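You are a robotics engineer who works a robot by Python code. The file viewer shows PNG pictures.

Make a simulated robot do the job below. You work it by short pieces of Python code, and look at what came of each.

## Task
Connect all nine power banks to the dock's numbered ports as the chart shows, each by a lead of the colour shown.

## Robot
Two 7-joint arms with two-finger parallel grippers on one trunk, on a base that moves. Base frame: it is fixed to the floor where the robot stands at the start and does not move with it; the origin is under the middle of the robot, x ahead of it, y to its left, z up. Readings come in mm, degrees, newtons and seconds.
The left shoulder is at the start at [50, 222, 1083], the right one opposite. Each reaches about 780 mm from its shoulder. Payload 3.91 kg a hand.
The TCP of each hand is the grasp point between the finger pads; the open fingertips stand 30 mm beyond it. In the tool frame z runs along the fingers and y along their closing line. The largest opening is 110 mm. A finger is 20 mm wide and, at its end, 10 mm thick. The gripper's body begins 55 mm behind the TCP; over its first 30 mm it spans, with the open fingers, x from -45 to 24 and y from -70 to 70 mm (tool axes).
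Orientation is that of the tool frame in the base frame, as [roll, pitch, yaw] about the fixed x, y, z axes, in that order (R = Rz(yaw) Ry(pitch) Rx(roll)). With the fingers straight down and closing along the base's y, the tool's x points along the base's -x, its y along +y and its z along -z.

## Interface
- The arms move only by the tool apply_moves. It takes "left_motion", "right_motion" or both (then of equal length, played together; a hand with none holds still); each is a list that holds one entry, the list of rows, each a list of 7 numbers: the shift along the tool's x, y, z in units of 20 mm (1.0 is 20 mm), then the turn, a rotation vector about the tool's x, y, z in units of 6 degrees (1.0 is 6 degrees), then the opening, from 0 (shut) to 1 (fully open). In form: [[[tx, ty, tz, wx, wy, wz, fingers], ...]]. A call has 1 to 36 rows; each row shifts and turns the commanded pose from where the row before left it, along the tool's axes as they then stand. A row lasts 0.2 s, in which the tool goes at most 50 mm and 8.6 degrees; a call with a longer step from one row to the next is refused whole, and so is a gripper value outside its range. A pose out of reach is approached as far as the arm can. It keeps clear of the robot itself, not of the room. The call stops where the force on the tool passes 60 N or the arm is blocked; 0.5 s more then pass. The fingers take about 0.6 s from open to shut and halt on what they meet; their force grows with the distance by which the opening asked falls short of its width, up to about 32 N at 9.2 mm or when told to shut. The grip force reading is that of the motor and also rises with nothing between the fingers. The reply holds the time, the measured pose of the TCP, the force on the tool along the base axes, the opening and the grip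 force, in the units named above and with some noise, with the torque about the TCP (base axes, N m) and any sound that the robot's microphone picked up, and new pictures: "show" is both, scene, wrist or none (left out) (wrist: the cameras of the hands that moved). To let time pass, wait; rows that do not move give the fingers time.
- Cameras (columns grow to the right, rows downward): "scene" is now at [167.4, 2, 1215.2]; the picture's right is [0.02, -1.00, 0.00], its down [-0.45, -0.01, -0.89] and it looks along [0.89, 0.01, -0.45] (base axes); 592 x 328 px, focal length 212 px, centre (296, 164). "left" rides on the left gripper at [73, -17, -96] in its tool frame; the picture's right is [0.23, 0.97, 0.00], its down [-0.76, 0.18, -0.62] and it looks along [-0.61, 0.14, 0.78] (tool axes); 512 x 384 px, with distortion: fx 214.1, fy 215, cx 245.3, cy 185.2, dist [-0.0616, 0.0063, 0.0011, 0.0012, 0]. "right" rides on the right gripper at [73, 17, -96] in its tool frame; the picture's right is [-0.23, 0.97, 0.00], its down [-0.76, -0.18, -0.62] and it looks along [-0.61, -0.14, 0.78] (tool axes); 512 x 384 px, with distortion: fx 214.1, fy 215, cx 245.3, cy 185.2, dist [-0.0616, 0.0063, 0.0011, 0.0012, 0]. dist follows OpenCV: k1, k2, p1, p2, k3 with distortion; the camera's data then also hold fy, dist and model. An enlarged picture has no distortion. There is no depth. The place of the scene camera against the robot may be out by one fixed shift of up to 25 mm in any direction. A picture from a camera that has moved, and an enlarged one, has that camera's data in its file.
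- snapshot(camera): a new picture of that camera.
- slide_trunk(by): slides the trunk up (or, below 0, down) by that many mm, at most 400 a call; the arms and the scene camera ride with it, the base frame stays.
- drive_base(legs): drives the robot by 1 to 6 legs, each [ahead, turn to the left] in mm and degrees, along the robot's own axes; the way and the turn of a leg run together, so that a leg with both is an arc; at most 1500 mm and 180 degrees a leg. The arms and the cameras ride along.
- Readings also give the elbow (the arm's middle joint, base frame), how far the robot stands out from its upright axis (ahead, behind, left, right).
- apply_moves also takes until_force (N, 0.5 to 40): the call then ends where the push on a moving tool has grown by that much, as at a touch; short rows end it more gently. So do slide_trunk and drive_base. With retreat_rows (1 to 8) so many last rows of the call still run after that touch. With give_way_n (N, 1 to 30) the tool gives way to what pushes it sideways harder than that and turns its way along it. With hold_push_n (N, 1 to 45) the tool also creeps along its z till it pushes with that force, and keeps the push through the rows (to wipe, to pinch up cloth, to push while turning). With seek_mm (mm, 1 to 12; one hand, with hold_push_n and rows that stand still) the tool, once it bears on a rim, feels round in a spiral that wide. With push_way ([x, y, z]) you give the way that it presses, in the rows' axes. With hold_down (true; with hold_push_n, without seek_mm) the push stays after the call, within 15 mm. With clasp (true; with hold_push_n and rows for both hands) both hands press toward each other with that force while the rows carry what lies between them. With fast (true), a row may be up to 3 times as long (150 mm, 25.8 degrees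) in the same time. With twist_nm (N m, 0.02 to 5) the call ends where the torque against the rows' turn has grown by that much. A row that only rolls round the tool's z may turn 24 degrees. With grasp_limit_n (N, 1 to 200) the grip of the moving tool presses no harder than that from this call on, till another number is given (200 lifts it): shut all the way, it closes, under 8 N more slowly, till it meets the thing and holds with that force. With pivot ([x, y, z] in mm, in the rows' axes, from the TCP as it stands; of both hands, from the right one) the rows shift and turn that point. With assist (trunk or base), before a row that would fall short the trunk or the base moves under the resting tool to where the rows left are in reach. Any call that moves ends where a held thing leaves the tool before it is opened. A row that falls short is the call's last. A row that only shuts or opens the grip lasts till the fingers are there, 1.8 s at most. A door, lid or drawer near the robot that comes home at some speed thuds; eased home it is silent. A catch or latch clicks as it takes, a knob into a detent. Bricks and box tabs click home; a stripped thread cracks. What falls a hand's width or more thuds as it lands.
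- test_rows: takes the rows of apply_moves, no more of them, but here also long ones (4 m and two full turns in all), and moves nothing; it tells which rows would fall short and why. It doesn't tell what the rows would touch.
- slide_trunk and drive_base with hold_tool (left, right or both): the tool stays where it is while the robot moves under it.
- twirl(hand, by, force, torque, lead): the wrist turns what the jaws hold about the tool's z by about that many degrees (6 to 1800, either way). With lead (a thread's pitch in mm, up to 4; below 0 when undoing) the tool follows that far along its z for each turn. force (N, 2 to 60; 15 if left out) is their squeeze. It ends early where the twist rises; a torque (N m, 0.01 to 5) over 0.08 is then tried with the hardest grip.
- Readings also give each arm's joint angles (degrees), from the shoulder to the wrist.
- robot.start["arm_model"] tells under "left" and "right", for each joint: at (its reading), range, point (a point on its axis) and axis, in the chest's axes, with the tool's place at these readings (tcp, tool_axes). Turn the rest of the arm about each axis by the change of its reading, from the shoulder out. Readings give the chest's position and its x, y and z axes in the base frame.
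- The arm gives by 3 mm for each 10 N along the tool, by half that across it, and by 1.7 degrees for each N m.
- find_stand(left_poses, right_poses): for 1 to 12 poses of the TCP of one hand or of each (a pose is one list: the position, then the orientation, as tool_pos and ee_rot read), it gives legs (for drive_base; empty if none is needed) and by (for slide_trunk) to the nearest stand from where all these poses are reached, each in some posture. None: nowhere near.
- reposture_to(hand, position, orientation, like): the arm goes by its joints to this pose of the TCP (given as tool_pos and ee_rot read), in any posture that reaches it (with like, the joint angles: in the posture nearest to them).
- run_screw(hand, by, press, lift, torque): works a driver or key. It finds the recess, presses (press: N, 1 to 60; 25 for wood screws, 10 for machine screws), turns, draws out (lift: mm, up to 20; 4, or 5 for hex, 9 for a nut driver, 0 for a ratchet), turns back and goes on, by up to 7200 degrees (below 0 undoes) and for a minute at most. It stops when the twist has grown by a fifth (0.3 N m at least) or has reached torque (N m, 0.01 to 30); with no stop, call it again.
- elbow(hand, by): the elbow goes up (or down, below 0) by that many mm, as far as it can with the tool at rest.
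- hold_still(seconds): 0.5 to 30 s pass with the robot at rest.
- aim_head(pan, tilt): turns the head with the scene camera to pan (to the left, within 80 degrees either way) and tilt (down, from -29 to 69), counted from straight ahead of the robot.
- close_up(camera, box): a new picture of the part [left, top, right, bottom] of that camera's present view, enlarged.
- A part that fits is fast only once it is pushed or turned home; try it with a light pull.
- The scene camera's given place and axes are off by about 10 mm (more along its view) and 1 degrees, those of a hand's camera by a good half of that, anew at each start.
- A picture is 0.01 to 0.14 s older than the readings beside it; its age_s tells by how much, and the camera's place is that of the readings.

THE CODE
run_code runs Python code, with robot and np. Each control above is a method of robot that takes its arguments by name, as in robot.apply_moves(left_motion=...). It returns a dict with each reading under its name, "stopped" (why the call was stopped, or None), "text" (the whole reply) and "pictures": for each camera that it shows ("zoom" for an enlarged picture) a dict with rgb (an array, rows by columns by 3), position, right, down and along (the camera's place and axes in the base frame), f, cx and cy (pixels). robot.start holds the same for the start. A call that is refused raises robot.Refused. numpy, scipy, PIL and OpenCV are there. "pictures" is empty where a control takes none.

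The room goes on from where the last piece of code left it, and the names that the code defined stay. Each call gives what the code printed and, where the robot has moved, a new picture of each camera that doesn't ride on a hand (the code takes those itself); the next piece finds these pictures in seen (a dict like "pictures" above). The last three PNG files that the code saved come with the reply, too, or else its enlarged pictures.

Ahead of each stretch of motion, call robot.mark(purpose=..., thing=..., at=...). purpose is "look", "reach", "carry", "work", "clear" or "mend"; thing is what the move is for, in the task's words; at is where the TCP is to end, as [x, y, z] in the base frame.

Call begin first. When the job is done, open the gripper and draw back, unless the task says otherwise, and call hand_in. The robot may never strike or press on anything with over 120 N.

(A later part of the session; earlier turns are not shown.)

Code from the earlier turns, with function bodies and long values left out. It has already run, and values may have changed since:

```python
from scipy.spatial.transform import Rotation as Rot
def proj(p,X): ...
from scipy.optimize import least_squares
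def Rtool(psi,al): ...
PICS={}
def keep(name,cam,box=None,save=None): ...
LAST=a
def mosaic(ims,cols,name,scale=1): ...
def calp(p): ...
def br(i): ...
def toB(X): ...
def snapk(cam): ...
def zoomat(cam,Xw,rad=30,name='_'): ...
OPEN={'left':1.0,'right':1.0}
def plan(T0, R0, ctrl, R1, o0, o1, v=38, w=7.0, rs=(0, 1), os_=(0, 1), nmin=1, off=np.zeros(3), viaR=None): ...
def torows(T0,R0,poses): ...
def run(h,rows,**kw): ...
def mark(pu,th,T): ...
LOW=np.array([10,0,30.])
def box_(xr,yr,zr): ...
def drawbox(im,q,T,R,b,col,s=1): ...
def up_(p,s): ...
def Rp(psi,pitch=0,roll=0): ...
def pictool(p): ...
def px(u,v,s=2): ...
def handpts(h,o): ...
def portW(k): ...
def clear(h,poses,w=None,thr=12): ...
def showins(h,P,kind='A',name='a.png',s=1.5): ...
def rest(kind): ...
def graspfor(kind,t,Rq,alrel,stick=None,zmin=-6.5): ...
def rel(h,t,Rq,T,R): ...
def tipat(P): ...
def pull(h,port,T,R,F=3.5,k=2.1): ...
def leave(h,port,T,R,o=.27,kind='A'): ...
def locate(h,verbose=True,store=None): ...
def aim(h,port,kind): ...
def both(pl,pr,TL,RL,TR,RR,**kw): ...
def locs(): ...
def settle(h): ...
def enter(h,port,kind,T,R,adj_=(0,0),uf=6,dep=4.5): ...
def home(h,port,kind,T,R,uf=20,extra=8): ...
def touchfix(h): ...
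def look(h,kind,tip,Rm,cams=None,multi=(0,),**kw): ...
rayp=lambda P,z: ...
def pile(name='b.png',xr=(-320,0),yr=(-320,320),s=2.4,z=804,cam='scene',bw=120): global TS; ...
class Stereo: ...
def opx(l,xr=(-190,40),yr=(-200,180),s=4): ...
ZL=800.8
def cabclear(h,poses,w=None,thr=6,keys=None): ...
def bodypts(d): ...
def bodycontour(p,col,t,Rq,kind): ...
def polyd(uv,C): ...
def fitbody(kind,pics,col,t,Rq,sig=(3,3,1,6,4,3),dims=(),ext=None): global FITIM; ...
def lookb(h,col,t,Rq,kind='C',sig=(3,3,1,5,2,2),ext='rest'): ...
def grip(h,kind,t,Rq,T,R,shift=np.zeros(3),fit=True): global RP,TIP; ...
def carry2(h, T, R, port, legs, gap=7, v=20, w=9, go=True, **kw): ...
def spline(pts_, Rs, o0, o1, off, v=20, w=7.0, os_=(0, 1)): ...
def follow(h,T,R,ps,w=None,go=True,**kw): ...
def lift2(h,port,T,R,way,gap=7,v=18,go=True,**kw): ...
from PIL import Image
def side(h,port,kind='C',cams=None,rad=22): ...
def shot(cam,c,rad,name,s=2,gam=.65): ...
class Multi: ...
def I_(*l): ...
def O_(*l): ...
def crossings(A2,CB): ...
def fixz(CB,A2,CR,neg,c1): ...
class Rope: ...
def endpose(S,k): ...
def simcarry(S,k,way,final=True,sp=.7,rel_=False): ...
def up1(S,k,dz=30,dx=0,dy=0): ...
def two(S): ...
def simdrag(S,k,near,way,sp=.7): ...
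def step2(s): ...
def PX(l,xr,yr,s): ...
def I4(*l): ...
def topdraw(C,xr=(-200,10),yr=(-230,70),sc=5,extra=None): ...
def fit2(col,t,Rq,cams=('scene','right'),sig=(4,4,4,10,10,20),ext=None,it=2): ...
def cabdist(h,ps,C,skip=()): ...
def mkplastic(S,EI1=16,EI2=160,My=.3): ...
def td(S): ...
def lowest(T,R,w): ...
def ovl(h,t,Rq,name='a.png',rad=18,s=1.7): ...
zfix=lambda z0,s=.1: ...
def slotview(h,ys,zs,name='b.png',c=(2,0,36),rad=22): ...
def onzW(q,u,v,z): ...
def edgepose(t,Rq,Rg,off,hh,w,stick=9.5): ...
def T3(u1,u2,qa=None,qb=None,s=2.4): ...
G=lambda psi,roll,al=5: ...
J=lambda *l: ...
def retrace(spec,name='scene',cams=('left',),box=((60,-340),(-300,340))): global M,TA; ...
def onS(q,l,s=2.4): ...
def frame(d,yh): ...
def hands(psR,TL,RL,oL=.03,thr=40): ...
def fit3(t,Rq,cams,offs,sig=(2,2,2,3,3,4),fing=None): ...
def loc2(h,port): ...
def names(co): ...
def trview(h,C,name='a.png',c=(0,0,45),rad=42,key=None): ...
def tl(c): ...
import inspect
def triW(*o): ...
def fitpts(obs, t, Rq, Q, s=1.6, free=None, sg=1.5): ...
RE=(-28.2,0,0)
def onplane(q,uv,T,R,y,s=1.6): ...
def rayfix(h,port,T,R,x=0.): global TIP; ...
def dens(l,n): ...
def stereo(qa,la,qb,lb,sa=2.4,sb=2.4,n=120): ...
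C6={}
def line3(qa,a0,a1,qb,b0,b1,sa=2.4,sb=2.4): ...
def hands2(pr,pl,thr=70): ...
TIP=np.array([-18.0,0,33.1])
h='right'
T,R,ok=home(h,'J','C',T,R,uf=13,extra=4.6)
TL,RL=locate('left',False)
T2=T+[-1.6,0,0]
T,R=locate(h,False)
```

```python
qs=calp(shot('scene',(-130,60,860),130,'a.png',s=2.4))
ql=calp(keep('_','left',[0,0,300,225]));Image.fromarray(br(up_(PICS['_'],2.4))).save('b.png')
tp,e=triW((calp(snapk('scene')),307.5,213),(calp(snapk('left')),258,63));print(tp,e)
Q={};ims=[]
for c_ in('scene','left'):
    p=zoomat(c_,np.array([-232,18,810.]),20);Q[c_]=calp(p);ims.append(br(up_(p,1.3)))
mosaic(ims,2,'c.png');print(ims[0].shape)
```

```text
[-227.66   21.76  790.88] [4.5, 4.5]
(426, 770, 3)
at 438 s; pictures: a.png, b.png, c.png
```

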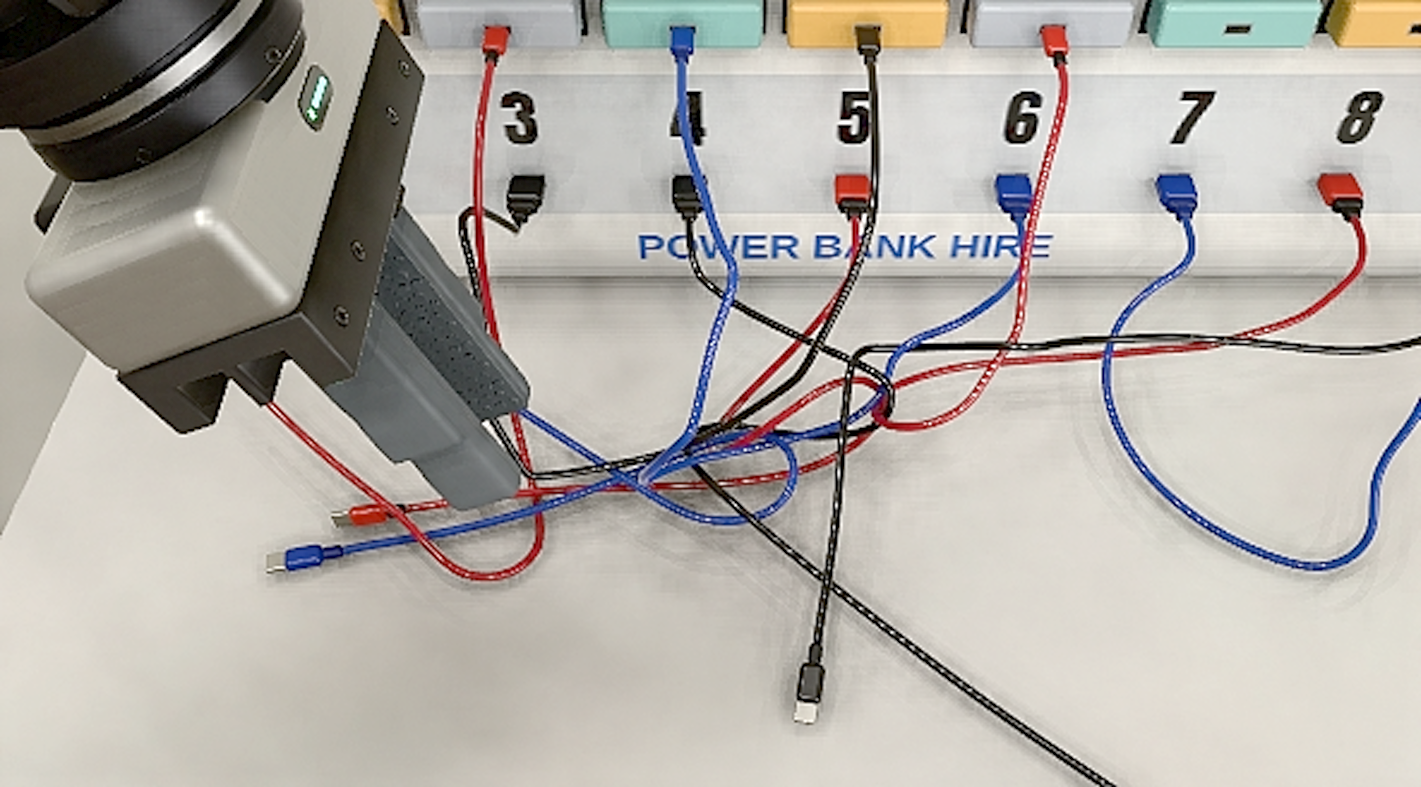

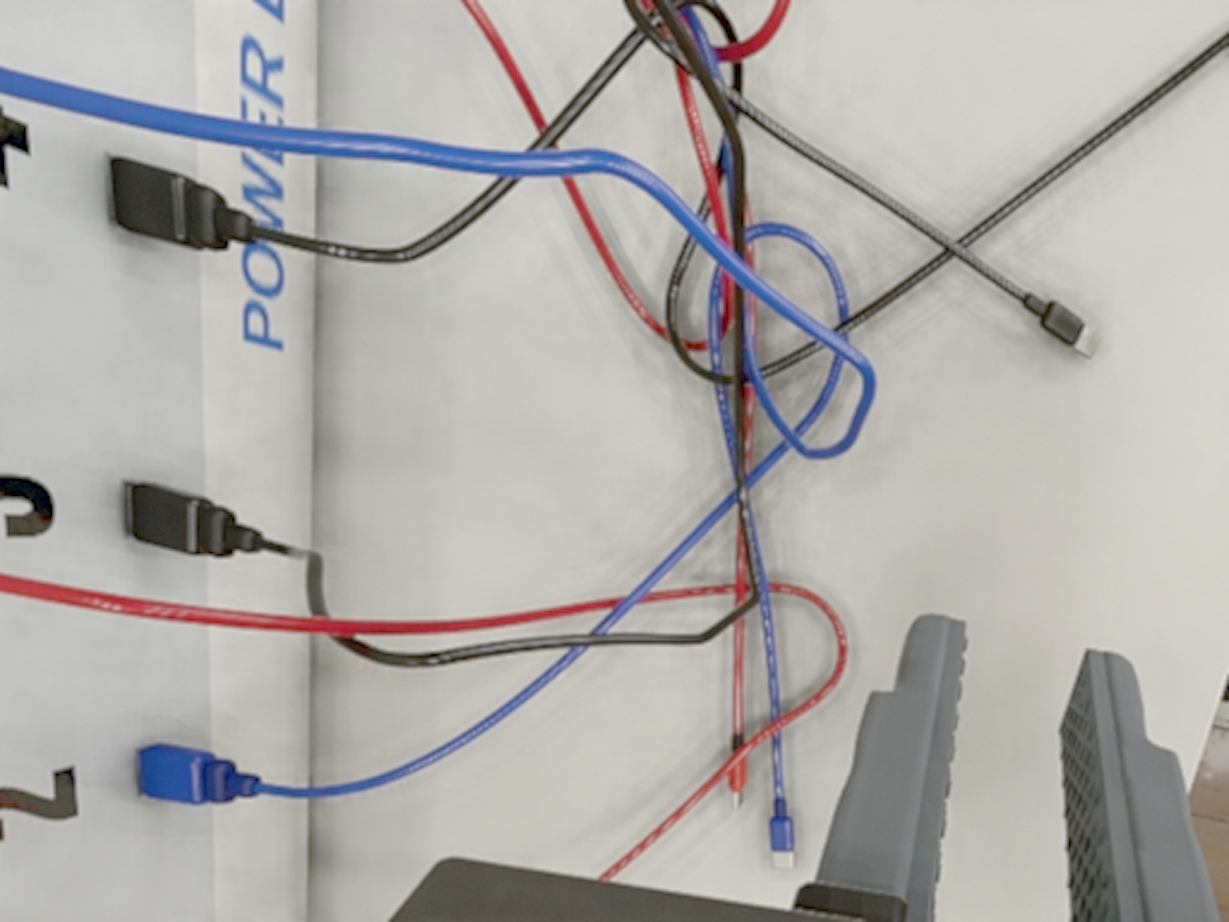

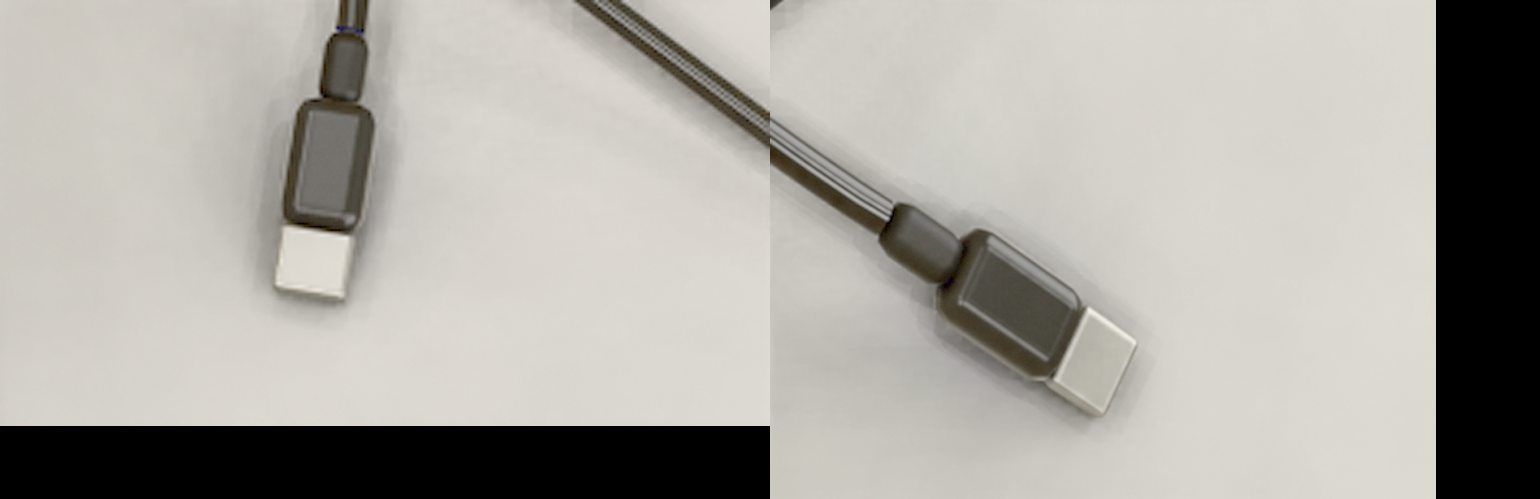

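```python
obs={'scene':[((0,4,1.25),(345,294)),((0,-4,1.25),(276,287)),(RE,(350,32))],'left':[((0,4,1.25),(367,342)),((0,-4,1.25),(334,409)),(RE,(118,218))]}
t,Rq,sh=fitpts(obs,np.array([-243,20,803.]),Rp(172,20,0),Q,s=1.3,free='left',sg=1.)
C7={}
C7['B2c']=stereo(qs,[688,150,705,200,730,260,722,330,703,400,690,440,660,468,645,478],ql,[0,82,150,120,300,143,500,160,600,160,660,195,740,268,830,335,870,375,850,435,815,455],n=50)
C7['K1c']=stereo(qs,[830,335,800,380,760,410,700,440,640,460,580,472,535,475,510,450],ql,[660,0,700,70,738,140,738,250,738,400,742,500,755,595,705,638,600,640],n=50)
for k in C7: print(k,np.round(C7[k][::6]).astype(int).tolist())
Tg,Rg,zc=graspfor('C',t,Rq,22);print(Tg,zc,Rg[:,2]);cabdist('right',[(Tg+[0,0,z_],Rg,.2) for z_ in(0,20,40,60)],C7);hands([(Tg+[0,0,z_],Rg,.2) for z_ in(0,20,40,60)],TL,RL,.2,thr=60)
A=handpts('right',.2)['cam']@Rg.T+Tg;print(A.min(0),A.max(0))
```

```text
tip [-237.58   26.37  804.09] [169.21  19.54  -4.91] shift [0.92 0.45 0.14] res px [ 1.5  0.6 -1.4 -4.3 -0.3  3.4 -1.6 -4.5 -0.6  3.1  2.6  1.2]
err [0.3 0.9 1.3] len 152.0
err [0.3 0.6 0.8] len 161.0
B2c [[-93, 68, 945], [-103, 63, 934], [-116, 57, 927], [-135, 52, 925], [-145, 55, 914], [-155, 59, 903], [-168, 63, 895], [-178, 68, 886], [-170, 82, 861]]
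K1c [[-129, 17, 890], [-138, 26, 880], [-137, 38, 863], [-135, 53, 847], [-135, 70, 836], [-135, 88, 828], [-140, 105, 828], [-148, 122, 833], [-149, 135, 844]]
[-219.05   22.84  837.38] -6.5 [-0.04  0.01 -1.  ]
cables {('body', 'B2c'): (7.4, 0)}
hands {('body', 'fing'): (26.8, 2), ('wrist', 'cam'): (6.4, 2), ('wrist', 'fing'): (43.4, 0), ('fing', 'fing'): (58.8, 3), ('body', 'body'): (50.8, 3)}
[-155.89  -35.93  920.82] [-111.7     9.41  959.34]
at 438 s; pictures: none, as the robot has not moved
```

```python
tK,RK=t,Rq
tp,e=triW((qs,*px(267,564,2.4)),(ql,*px(783,867,2.4)));rf,e2=triW((qs,*px(344,550,2.4)),(ql,*px(780,800,2.4)));print(tp,e,rf,e2)
psi=np.degrees(np.arctan2(*(tp-rf)[1::-1]))
tB,RB=look('left','C',np.r_[tp[:2],802.8],Rp(psi,0,0),cams=['scene','left'],sig=(2,2,1,3,3,5),ext=rest('C'))
TgB,RgB,zc=graspfor('C',tB,RB,13);print(TgB);cabdist('left',[(TgB+[0,0,z_],RgB,.17) for z_ in(0,20,40,60)],C7)
TR,RR=locate('right',False)
pre=leave('right','J',TR,RR,o=.2,kind='C')
Th=Tg+[0,0,34]
pr=pre+plan(pre[-1][0],RR,[pre[-1][0]+[-25,0,30],np.array([-170,-200,1010]),np.array([-235,-20,990]),Th+[-5,0,50],Th],Rg,.2,.19,v=30,w=7.8,rs=(.06,.85),viaR=Rtool(-95,10))
ThB=TgB+[0,0,110];pl=plan(TL,RL,[ThB],RgB,.2,.17,v=12,w=4)
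print(len(pr),len(pl));hands2(pr[5:],pl);hands2([(Tg,Rg,.2)],pl[-1:]);clear('right',pr[3:],thr=20);cabdist('right',pr,C7);cabdist('left',pl,C7)
print(robot.test_rows(right_motion=[torows(pr[4][0],pr[4][1],[(TR,RR,.2)])[:0]+torows(TR,RR,pr[4:]+[(Tg,Rg,.2)])])['text'][:300]);print(robot.test_rows(left_motion=[torows(TL,RL,pl+[(TgB,RgB,.2)])])['text'][:300])
```

```text
[-169.3   234.99  803.99] [0.5, 0.5] [-163.98  206.09  806.34] [0.4, 0.4]
fit C tip [-168.82  235.    803.18] psi,pitch(down+),roll [99.12  2.94 -9.37] centre z 803.89 good 72/89 {}
[-165.1   211.86  832.09]
cables {}
41 12
hand gap [298, 291, 279, 264, 250, 237, 222, 207, 192, 179, 167, 155, 144, 136, 127, 116, 107, 100, 96, 93, 91, 90, 90, 84, 76, 68, 61, 56, 52, 48, 46, 45, 46, 44, 43, 43]
hand gap [43]
clearance {('fing', 'J'): (19.7, 0)} of 38
cables {}
cables {}
Traceback (most recent call last):
  File "code339", line 12, in <module>
    print(robot.test_rows(right_motion=[torows(pr[4][0],pr[4][1],[(TR,RR,.2)])[:0]+torows(TR,RR,pr[4:]+[(Tg,Rg,.2)])])['text'][:300]);print(robot.test_rows(left_motion=[torows(TL,RL,pl+[(TgB,RgB,.2)])])['text'][:300])
          ~~~~~~~~~~~~~~~^^^^^^^^^^^^^^^^^^^^^^^^^^^^^^^^^^^^^^^^^^^^^^^^^^^^^^^^^^^^^^^^^^^^^^^^^^^^^^^^^^^^^^^^^^^^^
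Refused: the rows must be a list of 1 to 36 entries
at 438 s; pictures: a.png
```

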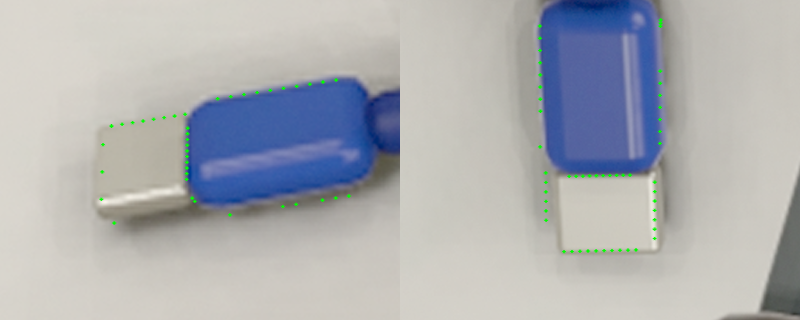

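```python
a=robot.test_rows(right_motion=[torows(TR,RR,pr[2::2]+[pr[-1],(Tg,Rg,.2)])])['text'];b=robot.test_rows(left_motion=[torows(TL,RL,pl+[(TgB,RgB,.2)])])['text'];print(a[:300],b[:300])
if 'every row is in reach' in a and 'every row is in reach' in b:
    mark('clear',"port 7's blue plug",pr[5][0]);run('right',torows(TR,RR,pr[:6]))
    shot('scene',(-60,-260,930),70,'b.png',s=1.2)
    THING="port 9's black plug";mark('reach',THING,Tg)
    a=both(pl,pr[6:],TL,RL,pr[5][0],pr[5][1]);settle('right')
    h='right';locs();T,R=locate(h)
    t,Rq=look(h,'C',tK,RK,multi=(0,(0,1.5),(0,-1.5),1.5,-1.5),sig=(2,2,.7,3,3,3));rel(h,t,Rq,T,R)
    shot('scene',(-150,-50,860),170,'c.png',s=2)
```

```text
every row is in reach every row is in reach
right t=440.2 TCP [ -64.4 -283.9 1000.4] psi -3.0 al 21.1 roll 0.3 F [ 0.6  0.2 -0.2] grip 22.4 0.1 q [112, 54, -116, 94, -92, 66, -137] | 
left t=447.6 TCP [-165.6  211.6  942.7] psi 99.2 al 9.9 roll 0.2 F [-0.7 -0.  -0.1] grip 19.5 0.0 q [113, 34, -125, 101, -78, 75, -22] | 
right t=447.6 TCP [-218.8   22.1  872.7] psi 169.1 al 2.9 roll 0.4 F [0.5 1.1 0.1] grip 20.2 0.1 q [103, 7, -123, 96, -75, 59, 92] | 
scene corr [-0.03  0.17  0.02 -0.    0.   -0.01] 2
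locate right [] corr [0. 0. 0. 0. 0. 0.] res 0.0 TCP [-219.71   23.11  872.79]
fit C tip [-235.76   26.91  803.42] psi,pitch(down+),roll [168.22  15.09  -1.49] centre z 806.98 good 52/56 {}
low corner in plug frame [-34.27  -0.29  31.07] front corner [-15.24  -0.16  37.22] low z 842.3 rel [  0.39 -17.92   1.71]
at 448 s; pictures: scene, b.png, a.png, c.png
```

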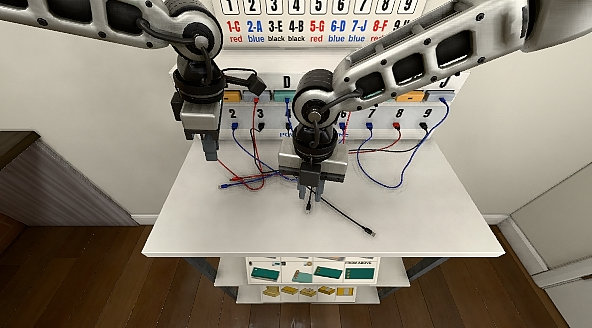

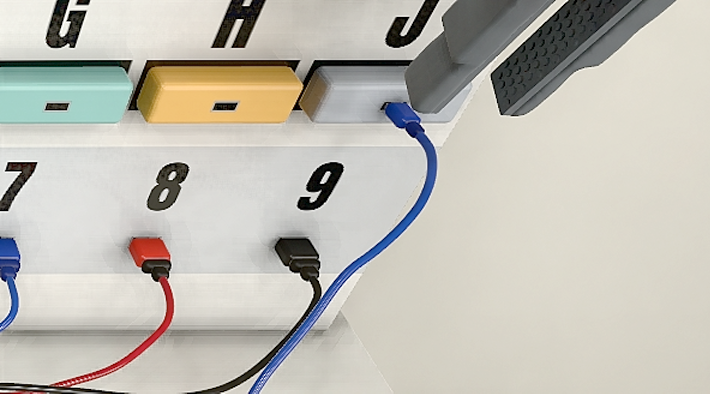

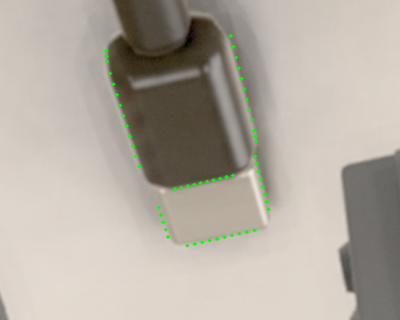

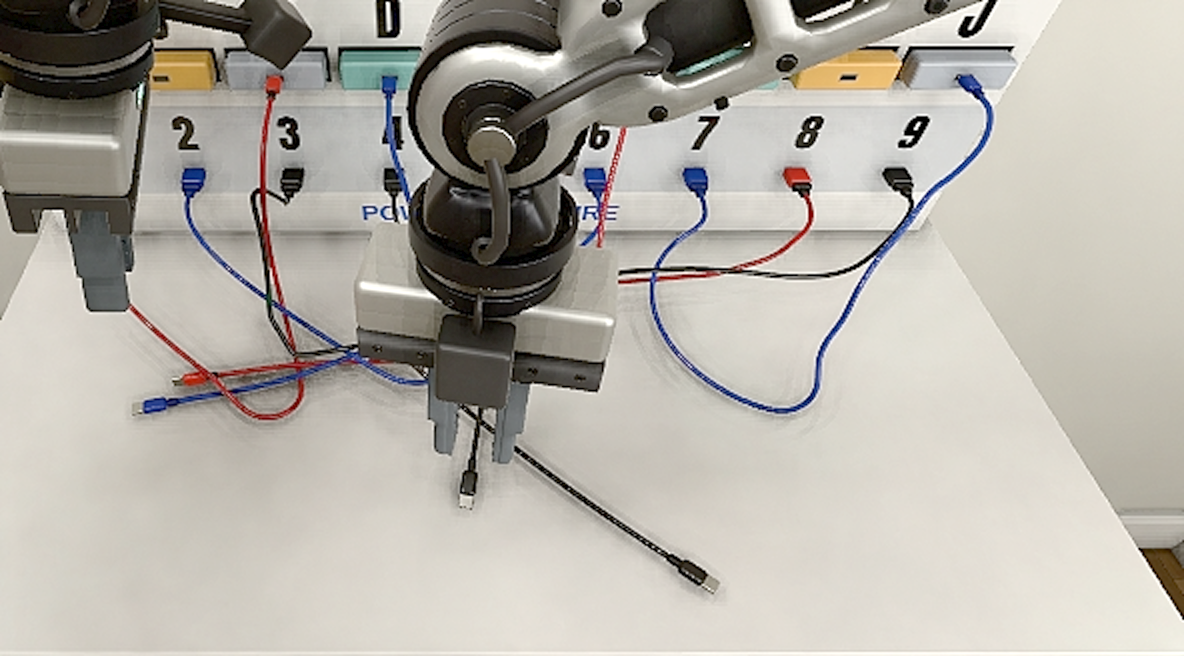

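```python
Q={};ims=[]
for c_ in('scene','right'):
    p=zoomat(c_,t+Rq@[-14,0,0],18);Q[c_]=calp(p);ims.append(br(up_(p,1.3)))
mosaic(ims,2,'a.png')
p=zoomat('scene',T+R@[0,0,25],30);q=calp(p);im=br(up_(p,1.6));w=LAST['right_grip_width']/2
for sg in(1,-1): drawbox(im,q,T,R,box_((-10,10),(sg*(w+1),sg*(w+10)),(10,30)),(255,0,255),1.6)
Image.fromarray(im).save('b.png');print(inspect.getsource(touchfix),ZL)
```

```text
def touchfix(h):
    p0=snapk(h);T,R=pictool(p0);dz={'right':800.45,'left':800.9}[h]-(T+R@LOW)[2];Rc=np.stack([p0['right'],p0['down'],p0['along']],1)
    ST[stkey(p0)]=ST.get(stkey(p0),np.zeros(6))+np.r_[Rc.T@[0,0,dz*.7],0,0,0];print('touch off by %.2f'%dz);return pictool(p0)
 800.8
at 448 s; pictures: a.png, b.png
```

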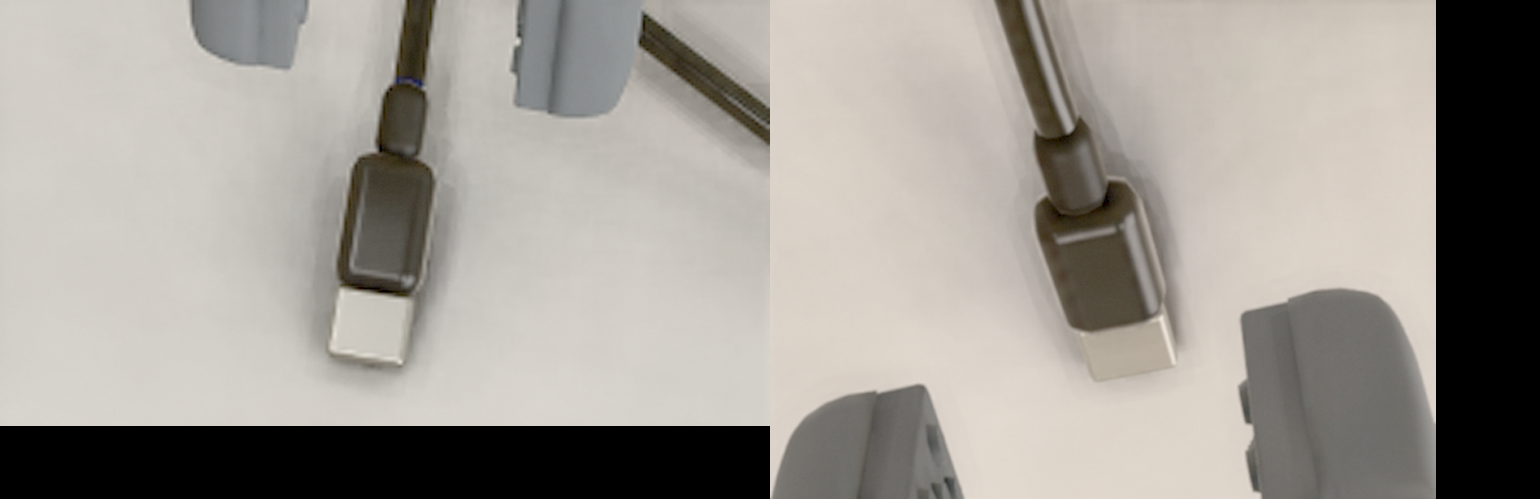

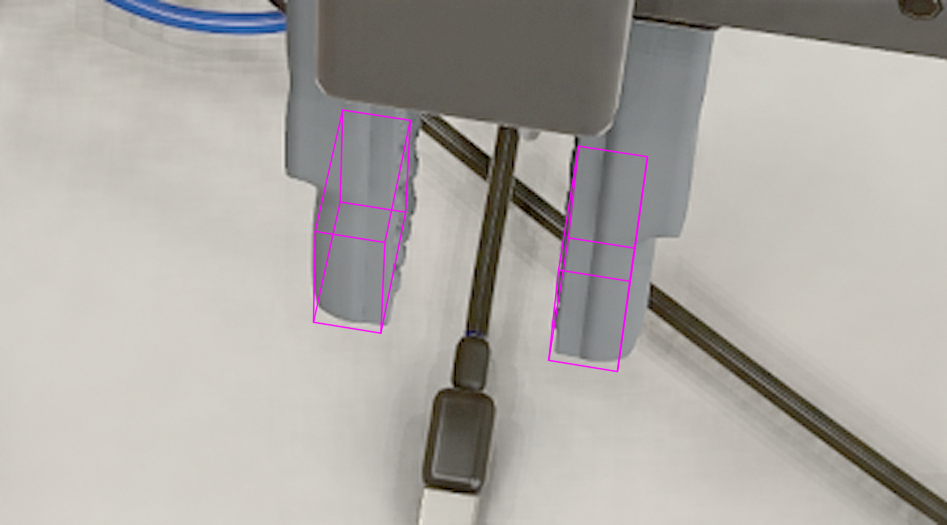

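```python
obs={'scene':[((0,4,1.25),(404,361)),((0,-4,1.25),(329,352)),(RE,(409,84)),((-6.7,0,1.25),(373,291))],'right':[((0,4,1.25),(404,366)),((0,-4,1.25),(326,381)),(RE,(290,126))]}
t,Rq,sh=fitpts(obs,t,Rq,Q,s=1.3,free='right',sg=.7)
t=t+sh*.8
Tg,Rg,zc=graspfor('C',t,Rq,20,stick=8.8);print(zc,(Tg+Rg@LOW),Tg+Rg@[-10,0,30])
```

```text
tip [-236.85   26.25  802.14] [169.48  17.89   4.75] shift [ 0.59  0.6  -0.04] res px [-0.2 -1.5 -1.1 -3.4 -1.3  6.   1.9 -1.3  3.4 -0.6 -2.6 -1.3 -0.   1.8]
-6.5 [-208.6    21.57  804.4 ] [-228.25   25.22  805.14]
at 448 s; pictures: none, as the robot has not moved
```

```python
Tg,Rg,zc=graspfor('C',t,Rq,20,stick=9.2,zmin=-7.4)
ps=plan(T,R,[Tg+[0,0,22],Tg+[0,0,10],Tg],Rg,OPEN[h],.165,v=7,w=2.5,rs=(0,.6),os_=(0,.6))
a=run(h,torows(T,R,ps),until_force=4);settle(h);T,R=locate(h,False);locs()
Q={};ims=[]
for c_ in('scene','right'):
    p=zoomat(c_,t+Rq@[-14,0,0],18);Q[c_]=calp(p);ims.append(br(up_(p,1.3)))
mosaic(ims,2,'b.png')
t,Rq=look(h,'C',t,Rq,multi=(0,(0,1.2),(0,-1.2),1.2,-1.2),sig=(1.5,1.5,.3,2,1.5,3));rel(h,t,Rq,T,R)
```

```text
right t=449.7 TCP [-217.9   25.   832.8] psi 169.5 al 2.2 roll -0.1 F [ 0.2  0.3 -0.1] grip 18.7 0.1 q [98, 5, -126, 93, -79, 55, 92] | 
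scene corr [-0.06  0.2   0.04 -0.   -0.   -0.  ] 1
fit C tip [-237.06   27.32  801.68] psi,pitch(down+),roll [168.44  15.87   0.75] centre z 805.42 good 52/54 {}
low corner in plug frame [-26.14  -2.42  -6.85] front corner [-7.12 -2.   -0.67] low z 802.2 rel [  1.28 -18.01  -1.21]
at 450 s; pictures: scene, b.png, a.png
```

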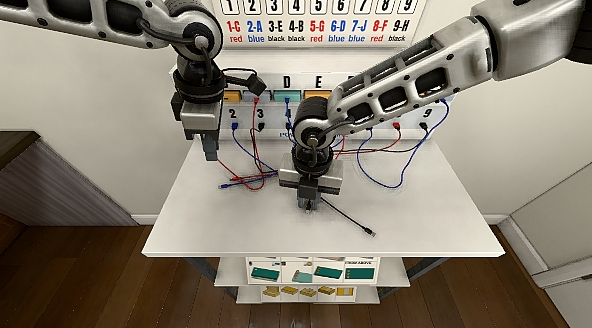

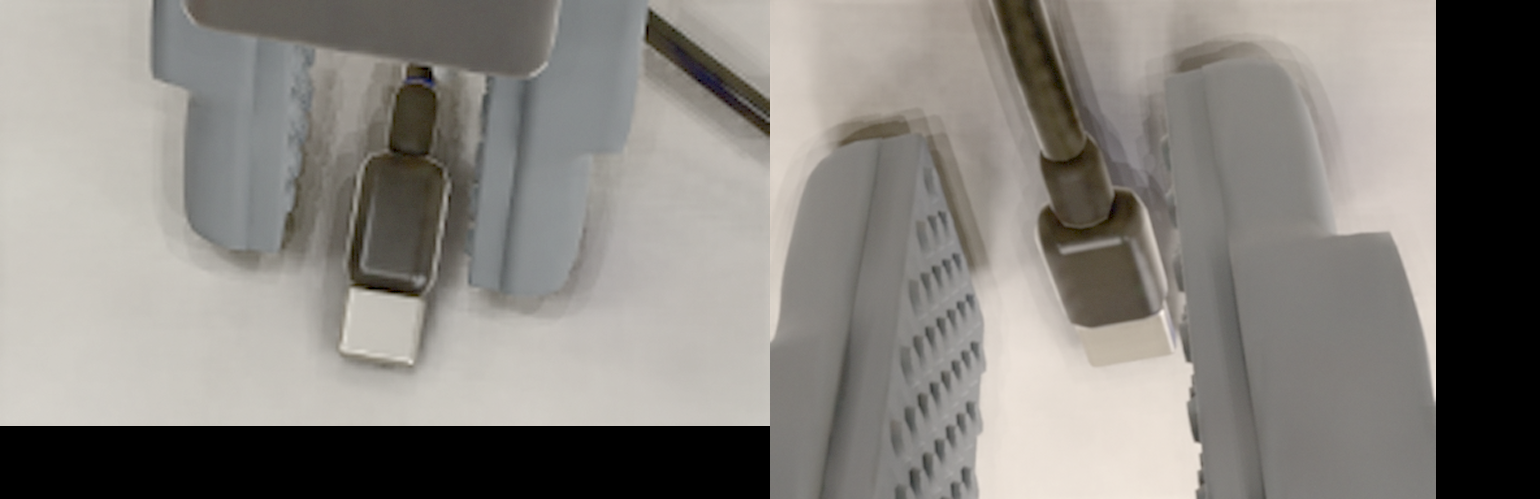

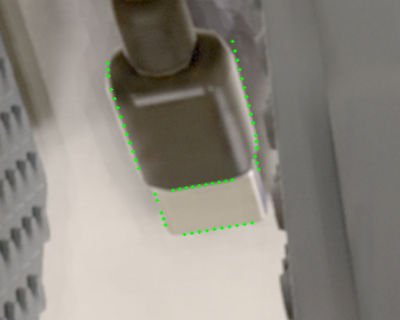

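```python
w=LAST['right_grip_width']/2
def fithand(obs,fobs,t,Rq,T,R,Q,s,hc='right',sg=1.5):
    # as fitpts, with points of the hand seen by other cameras; returns the plug in the hand's believed frame
    def f(x):
        t_=t+x[:3];R_=Rq@Rot.from_rotvec(x[3:6]).as_matrix();e=[x[6:]/sg,x[:3]/20,x[3:6]]
        for c,l in obs.items():
            X=np.array([m for m,uv in l],float)@R_.T+t_+(x[6:] if c==hc else 0);e.append((proj(Q[c],toB(X))-np.array([px(*uv,s) for m,uv in l])).ravel()/2)
        for c,l in fobs.items():
            X=np.array([m for m,uv in l],float)@R.T+T-x[6:];e.append((proj(Q[c],toB(X))-np.array([px(*uv,s) for m,uv in l])).ravel()/2)
        return np.concatenate(e)
    r_=least_squares(f,np.zeros(9));x=r_.x;t_=t+x[:3];R_=Rq@Rot.from_rotvec(x[3:6]).as_matrix()
    print('tip',t_,Rot.from_matrix(R_).as_euler('ZYX',degrees=True),'shift',x[6:],'res px',np.round(r_.fun[9:]*2,1));return t_+x[6:],R_
obs={'scene':[((0,4,1.25),(413,361)),((0,-4,1.25),(340,351)),(RE,(419,81)),((-6.7,0,1.25),(385,291))],'right':[((0,4,1.25),(402,353)),((0,-4,1.25),(319,366)),(RE,(294,150))]}
fobs={'scene':[((-9.7,-w-.9,29.7),(281,251)),((-9.7,w+.9,29.7),(471,286))]}
t,Rq=fithand(obs,fobs,t,Rq,T,R,Q,1.3);rel(h,t,Rq,T,R)
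```

```text
tip [-236.87   26.26  802.27] [169.34  18.63   3.37] shift [-0.92  1.47 -2.01] res px [ 1.3 -1.8 -1.2 -3.4 -0.4  7.   1.1 -1.9  0.9 -0.6 -0.8 -1.1 -0.5  1.9 -2.1  1.4  1.  -0.7]
low corner in plug frame [-27.02  -2.05  -6.95] front corner [-8.33 -1.6   0.14] low z 802.2 rel [  1.36 -20.75  -3.78]
at 450 s; pictures: none, as the robot has not moved
```

```python
Rq=Rp(169,18.2,0)
T,R=grip(h,'C',t,Rq,T,R,shift=Rq@[-.5,1.4,0]);print(TIP)
locs();Q={};ims=[]
for c_ in('scene','right'):
    p=zoomat(c_,t+Rq@[-14,0,0],18);Q[c_]=calp(p);ims.append(br(up_(p,1.3)))
mosaic(ims,2,'b.png')
```

```text
right t=450.4 TCP [-217.2   23.8  833.3] psi 169.5 al 2.2 roll -0.1 F [-0.7 -0.  -0.9] grip 8.4 32.2 q [98, 5, -126, 93, -79, 55, 92] | 
fit C tip [-235.49   27.07  800.46] psi,pitch(down+),roll [169.37  15.42  -0.22] centre z 804.10 good 10/10 {}
low corner in plug frame [-27.89  -0.07  -5.62] front corner [-8.83 -0.03  0.44] low z 802.5 rel [  0.11 -17.64   0.1 ]
[-18.28   0.01  33.09]
scene corr [-0.04  0.17  0.04 -0.   -0.   -0.  ] 1
at 450 s; pictures: scene, a.png, b.png
```

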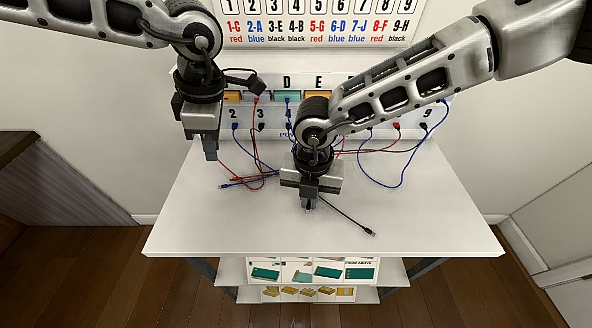

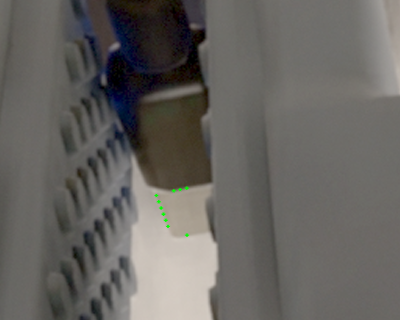

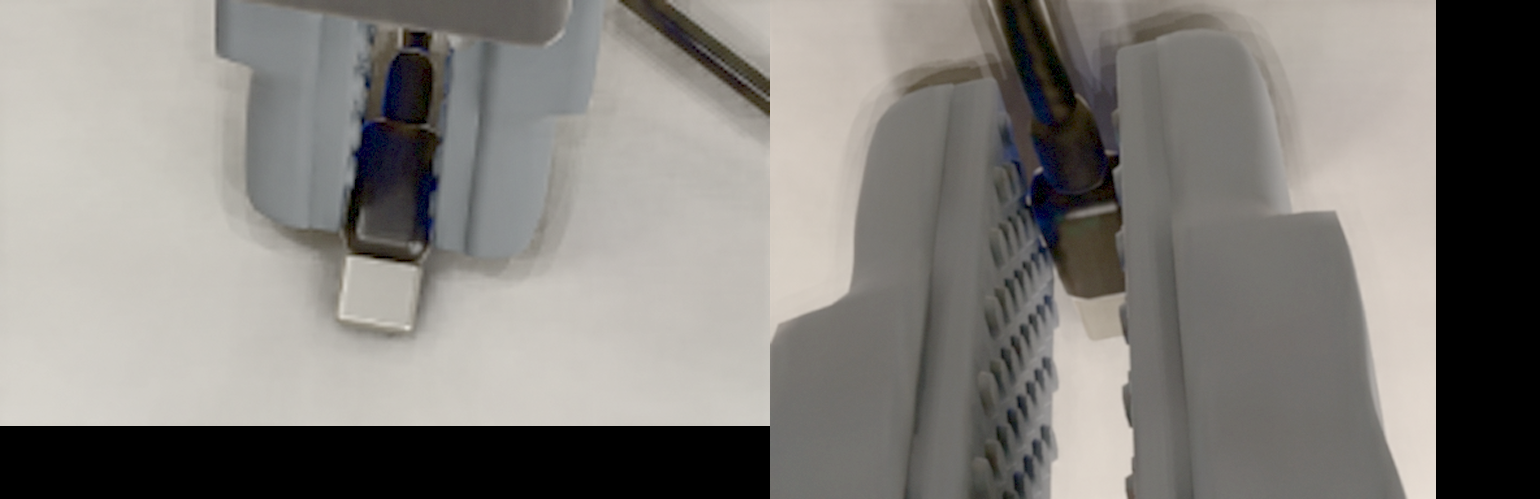

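```python
w=LAST['right_grip_width']/2;T,R=pictool(snapk(h))
obs={'scene':[((0,4,1.25),(412,328)),((0,-4,1.25),(338,317)),(RE,(414,52)),((-6.7,0,1.25),(381,259))],'right':[((0,-4,1.25),(322,340)),(RE,(290,108))]}
fobs={'scene':[((-9.7,-w-.9,29.7),(339,231)),((-9.7,w+.9,29.7),(434,247))]}
t2,Rq2=fithand(obs,fobs,t,Rq,T,R,Q,1.3);rel(h,t2,Rq2,T,R);print(R.T@(t2-T),TIP)
RP=Rtool(0,19.8).T;RT=RP.T
way=[((-232,12,835),Rp(176,14,0)@RT),((-222,-70,895),Rp(-128,2,0)@RT),((-165,-170,940),Rp(-68,0,0)@RT),((-85,-212,948),Rp(-14,0,0)@RT)]
P=portW('H');T1,R1=tipat(P+[-8,0,0])
pr=spline([T+R@TIP]+[w_[0] for w_ in way]+[P+[-8,0,0]],[R]+[w_[1] for w_ in way]+[R1],0,0,TIP,18)
print(len(pr));TL,RL=locate('left',False);hands(pr,TL,RL,.17,thr=50);cabdist(h,pr,C7);cabdist(h,pr,{'R3':C6['R3']});clear(h,pr,9)
print([int(np.linalg.norm(T_+R_@(TIP+RP@[-40,0,0])-[-92,-15,850])) for T_,R_,o in pr]);print([int(np.linalg.norm(T_+R_@(TIP+RP@[-40,0,0])-[-90,-55,870])) for T_,R_,o in pr])
print(robot.test_rows(right_motion=[torows(T,R,pr)])['text'][:300])
```

```text
tip [-234.72   26.79  800.91] [168.93  19.13 -17.02] shift [ 0.14  0.25 -1.1 ] res px [-0.8  0.7  0.  -3.6  0.1  5.1  3.  -1.7 -0.3 -1.2 -1.3  1.6 -1.7  0.  -0.7 -0.2]
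low corner in plug frame [-26.83   1.76  -6.27] front corner [-8.2  -0.17  0.75] low z 802.5 rel [ -5.91 -20.55  17.92]
[-17.36  -0.13  33.7 ] [-18.28   0.01  33.09]
31
hands {('wrist', 'cam'): (38.4, 6), ('cam', 'cam'): (35.3, 12)}
cables {('body', 'B2c'): (8.0, 0)}
cables {}
clearance {} of 31
[112, 108, 104, 102, 101, 100, 101, 103, 106, 110, 114, 120, 127, 134, 142, 150, 159, 167, 173, 180, 186, 193, 199, 204, 209, 213, 215, 216, 218, 221, 223]
[137, 131, 125, 121, 117, 114, 112, 110, 110, 110, 111, 112, 114, 116, 120, 124, 129, 134, 138, 143, 148, 153, 158, 162, 166, 169, 170, 172, 174, 176, 179]
every row is in reach
at 450 s; pictures: scene, 4004_zoom.png
```

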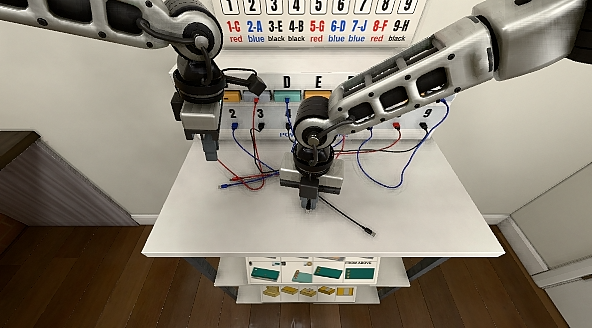

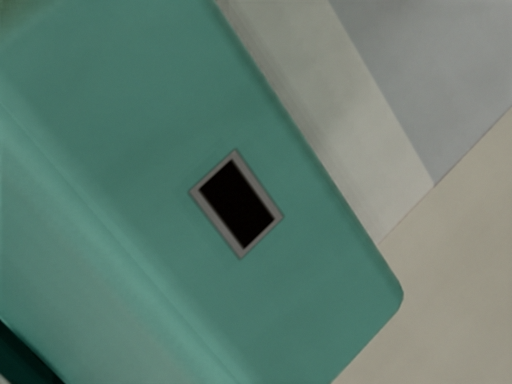

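```python
TIP=np.array([-17.8,0,33.2])
a=lift2(h,'H',T,R,way,gap=8,v=18,until_force=4.5)
T,R=loc2(h,'H');print(T+R@TIP-portW('H'))
locs();qs=calp(shot('scene',(-100,-90,860),130,'b.png',s=2.4))
if not a['stopped']: showins(h,portW('H'),'C',name='c.png',s=1.5)
```

```text
clearance {} of 31
right t=466.0 TCP [ -53.5 -217.4  972. ] psi -0.2 al 19.9 roll 0.1 F [-0.1  0.1 -0.3] grip 8.4 31.4 q [110, 44, -120, 92, -91, 60, -131] | 
locate right ['G'] corr [ 0.25 -0.41 -0.17  0.01  0.   -0.  ] res 0.0 TCP [ -54.73 -217.89  972.09]
[-10.68  -2.33   2.09]
scene corr [-0.06  0.18  0.07 -0.   -0.   -0.  ] 2
at 466 s; pictures: scene, b.png, c.png
```

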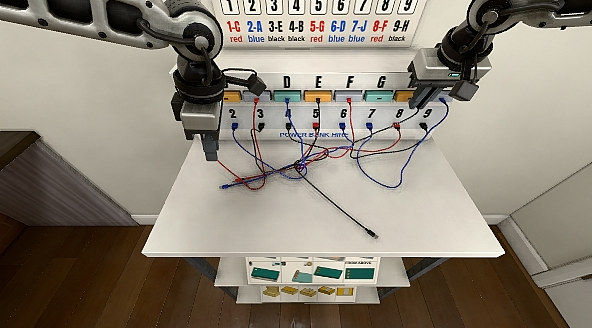

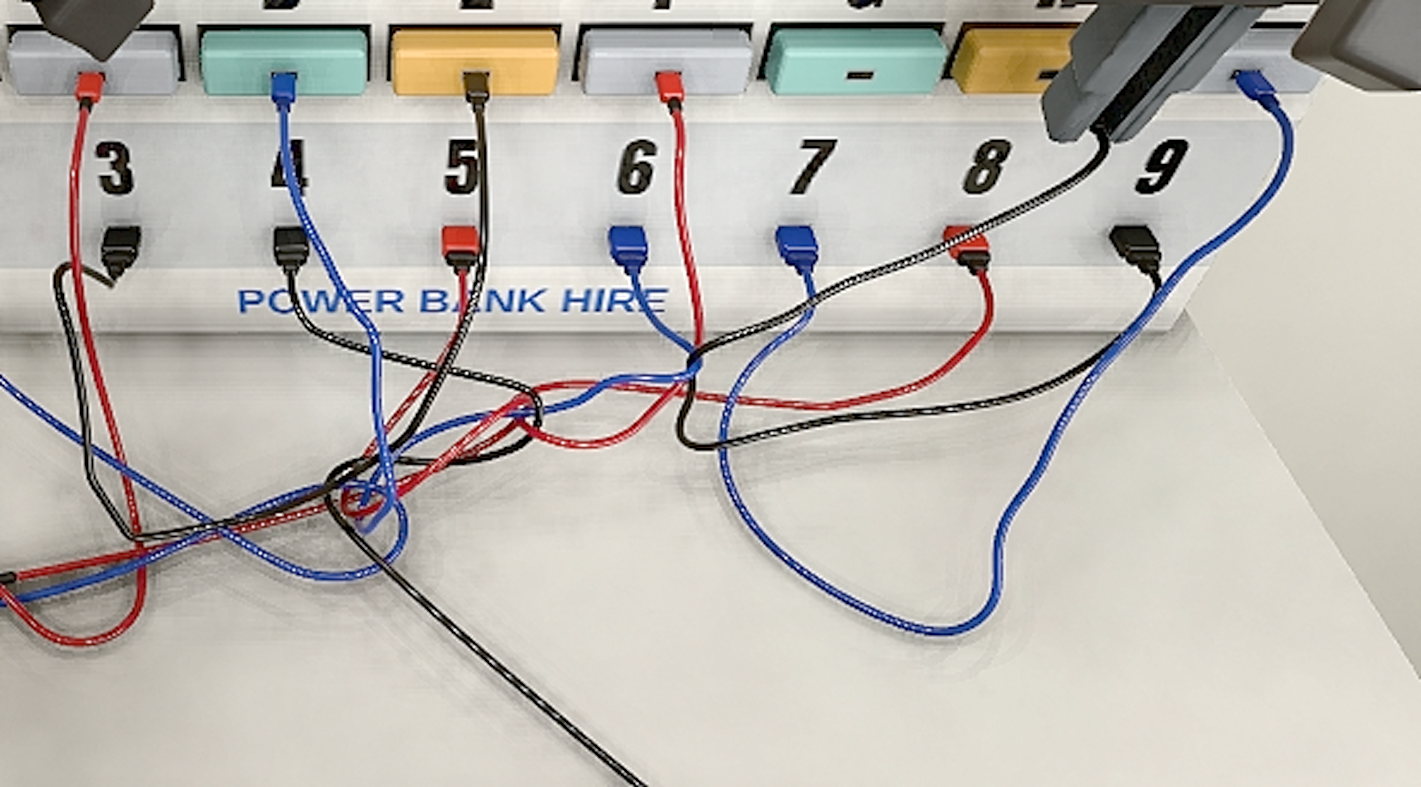

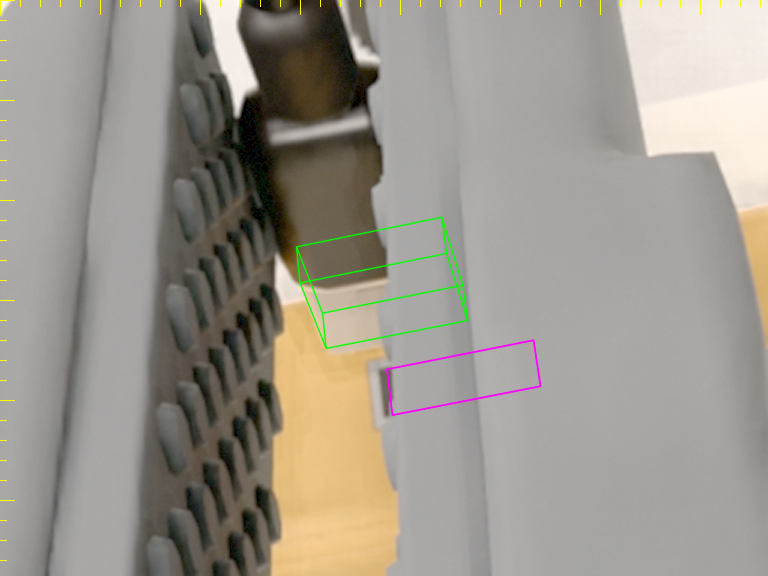

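```python
P=portW('H');T1,R1=tipat(P+[-4,0,.4])
mark('work',THING+' into H',T1+[10.5,0,0])
a=run(h,torows(T,R,[((T+2*T1)/3+[-1,0,0],R1,0),(T1,R1,0)]));settle(h)
RPk=RP.copy()
T,R=aim(h,'H','C');print(TIP);RP=RPk
showins(h,P,'C',name='c.png',s=1.5)
```

```text
right t=467.3 TCP [ -47.8 -215.1  970.1] psi -0.1 al 19.9 roll 0.1 F [0.4 0.1 0.1] grip 8.4 31.5 q [110, 42, -120, 90, -90, 60, -131] | 
locate right ['G'] corr [ 1.3   0.13 -0.36 -0.    0.01  0.  ] res 0.1 TCP [ -46.11 -214.57  969.37]
port offset y 0.50 z 0.02 (spread 0.02 0.04)
port offset y 0.02 z -0.04 (spread 0.02 1.48)
fit C tip [ -17.89 -215.46  944.76] psi,pitch(down+),roll [-0.08 -3.62 -0.05] centre z 943.89 good 12/12 {}
low corner in plug frame [-27.79   0.36  -5.24] front corner [-8.6   0.29  0.37] low z 937.8 rel [ -0.21 -16.29   0.12]
tip [-1.87  0.22 -0.07] [-0.08 -3.62 -0.05]
[-18.15  -0.27  32.77]
at 467 s; pictures: scene, a.png, c.png
```

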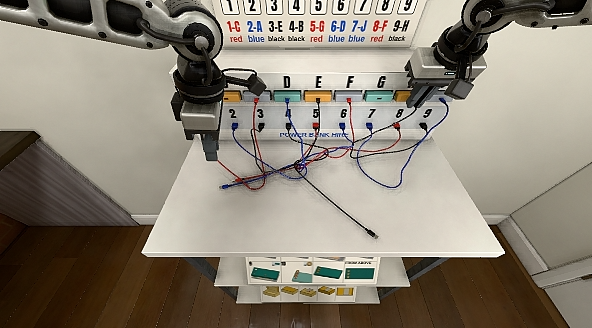

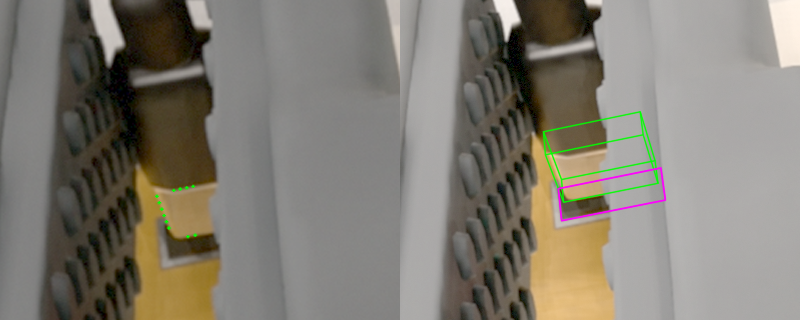

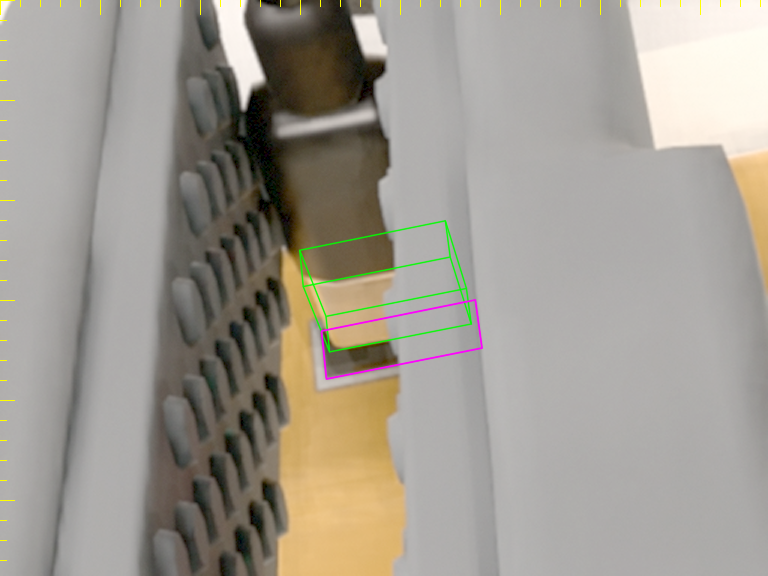

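```python
RP=Rtool(0,19.2).T
T,R=pictool(snapk(h))
T,R,dep=enter(h,'H','C',T,R,adj_=(0,-.3),uf=5,dep=4.5)
```

```text
right t=468.8 TCP [ -43.  -215.9  970.3] psi 0.2 al 19.3 roll 0.1 F [-0.7 -0.5  0.3] grip 8.4 32.2 q [109, 42, -119, 88, -89, 61, -134] | stopped in row 3 (right hand): the force on the tool changed by as muc
tip [ 1.48 -0.07 -0.29]
at 469 s; pictures: scene, b.png
```

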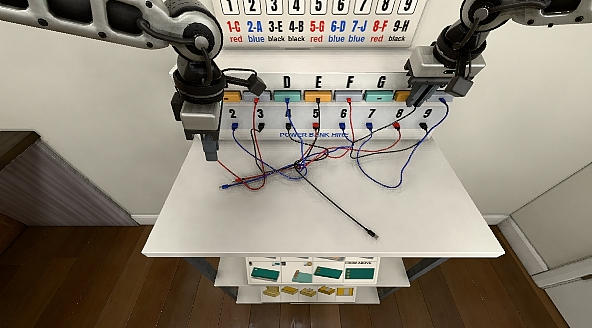

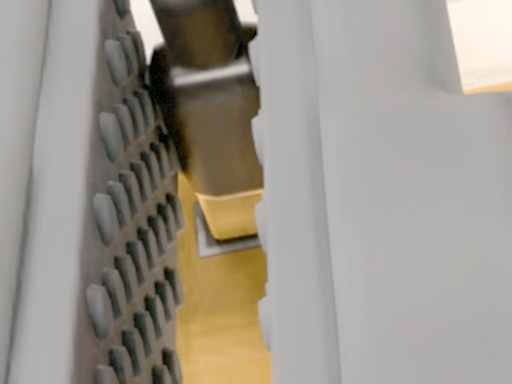

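```python
T,R,ok=home(h,'H','C',T,R,uf=13,extra=4.6)
if ok: T,R=pull(h,'H',T,R,F=3,k=1.85)
locs();TL,RL=locate('left',False)
qs=calp(shot('scene',(-135,100,830),120,'b.png',s=2.4))
Image.fromarray(br(up_(snapk('left'),2))).save('c.png')
```

```text
right t=469.9 TCP [ -36.2 -216.3  971.4] psi 0.2 al 18.4 roll 0.0 F [-10.5   1.4   0.6] grip 8.4 31.9 q [108, 40, -118, 85, -88, 61, -136] | 
    ['heard: snap']
tip [ 6.95 -0.17 -0.05] torque [0.05 0.26 0.  ]
right t=470.5 TCP [ -36.6 -216.1  971. ] psi 0.0 al 19.4 roll 0.0 F [ 5.4 -1.  -2.7] grip 8.4 32.0 q [108, 41, -119, 87, -89, 61, -134] | 
moved [-0.21  0.11 -0.48] tip [ 7.12 -0.13 -0.11]
scene corr [-0.04  0.2  -0.05 -0.   -0.    0.01] 2
at 471 s; pictures: scene, a.png, b.png, c.png
```

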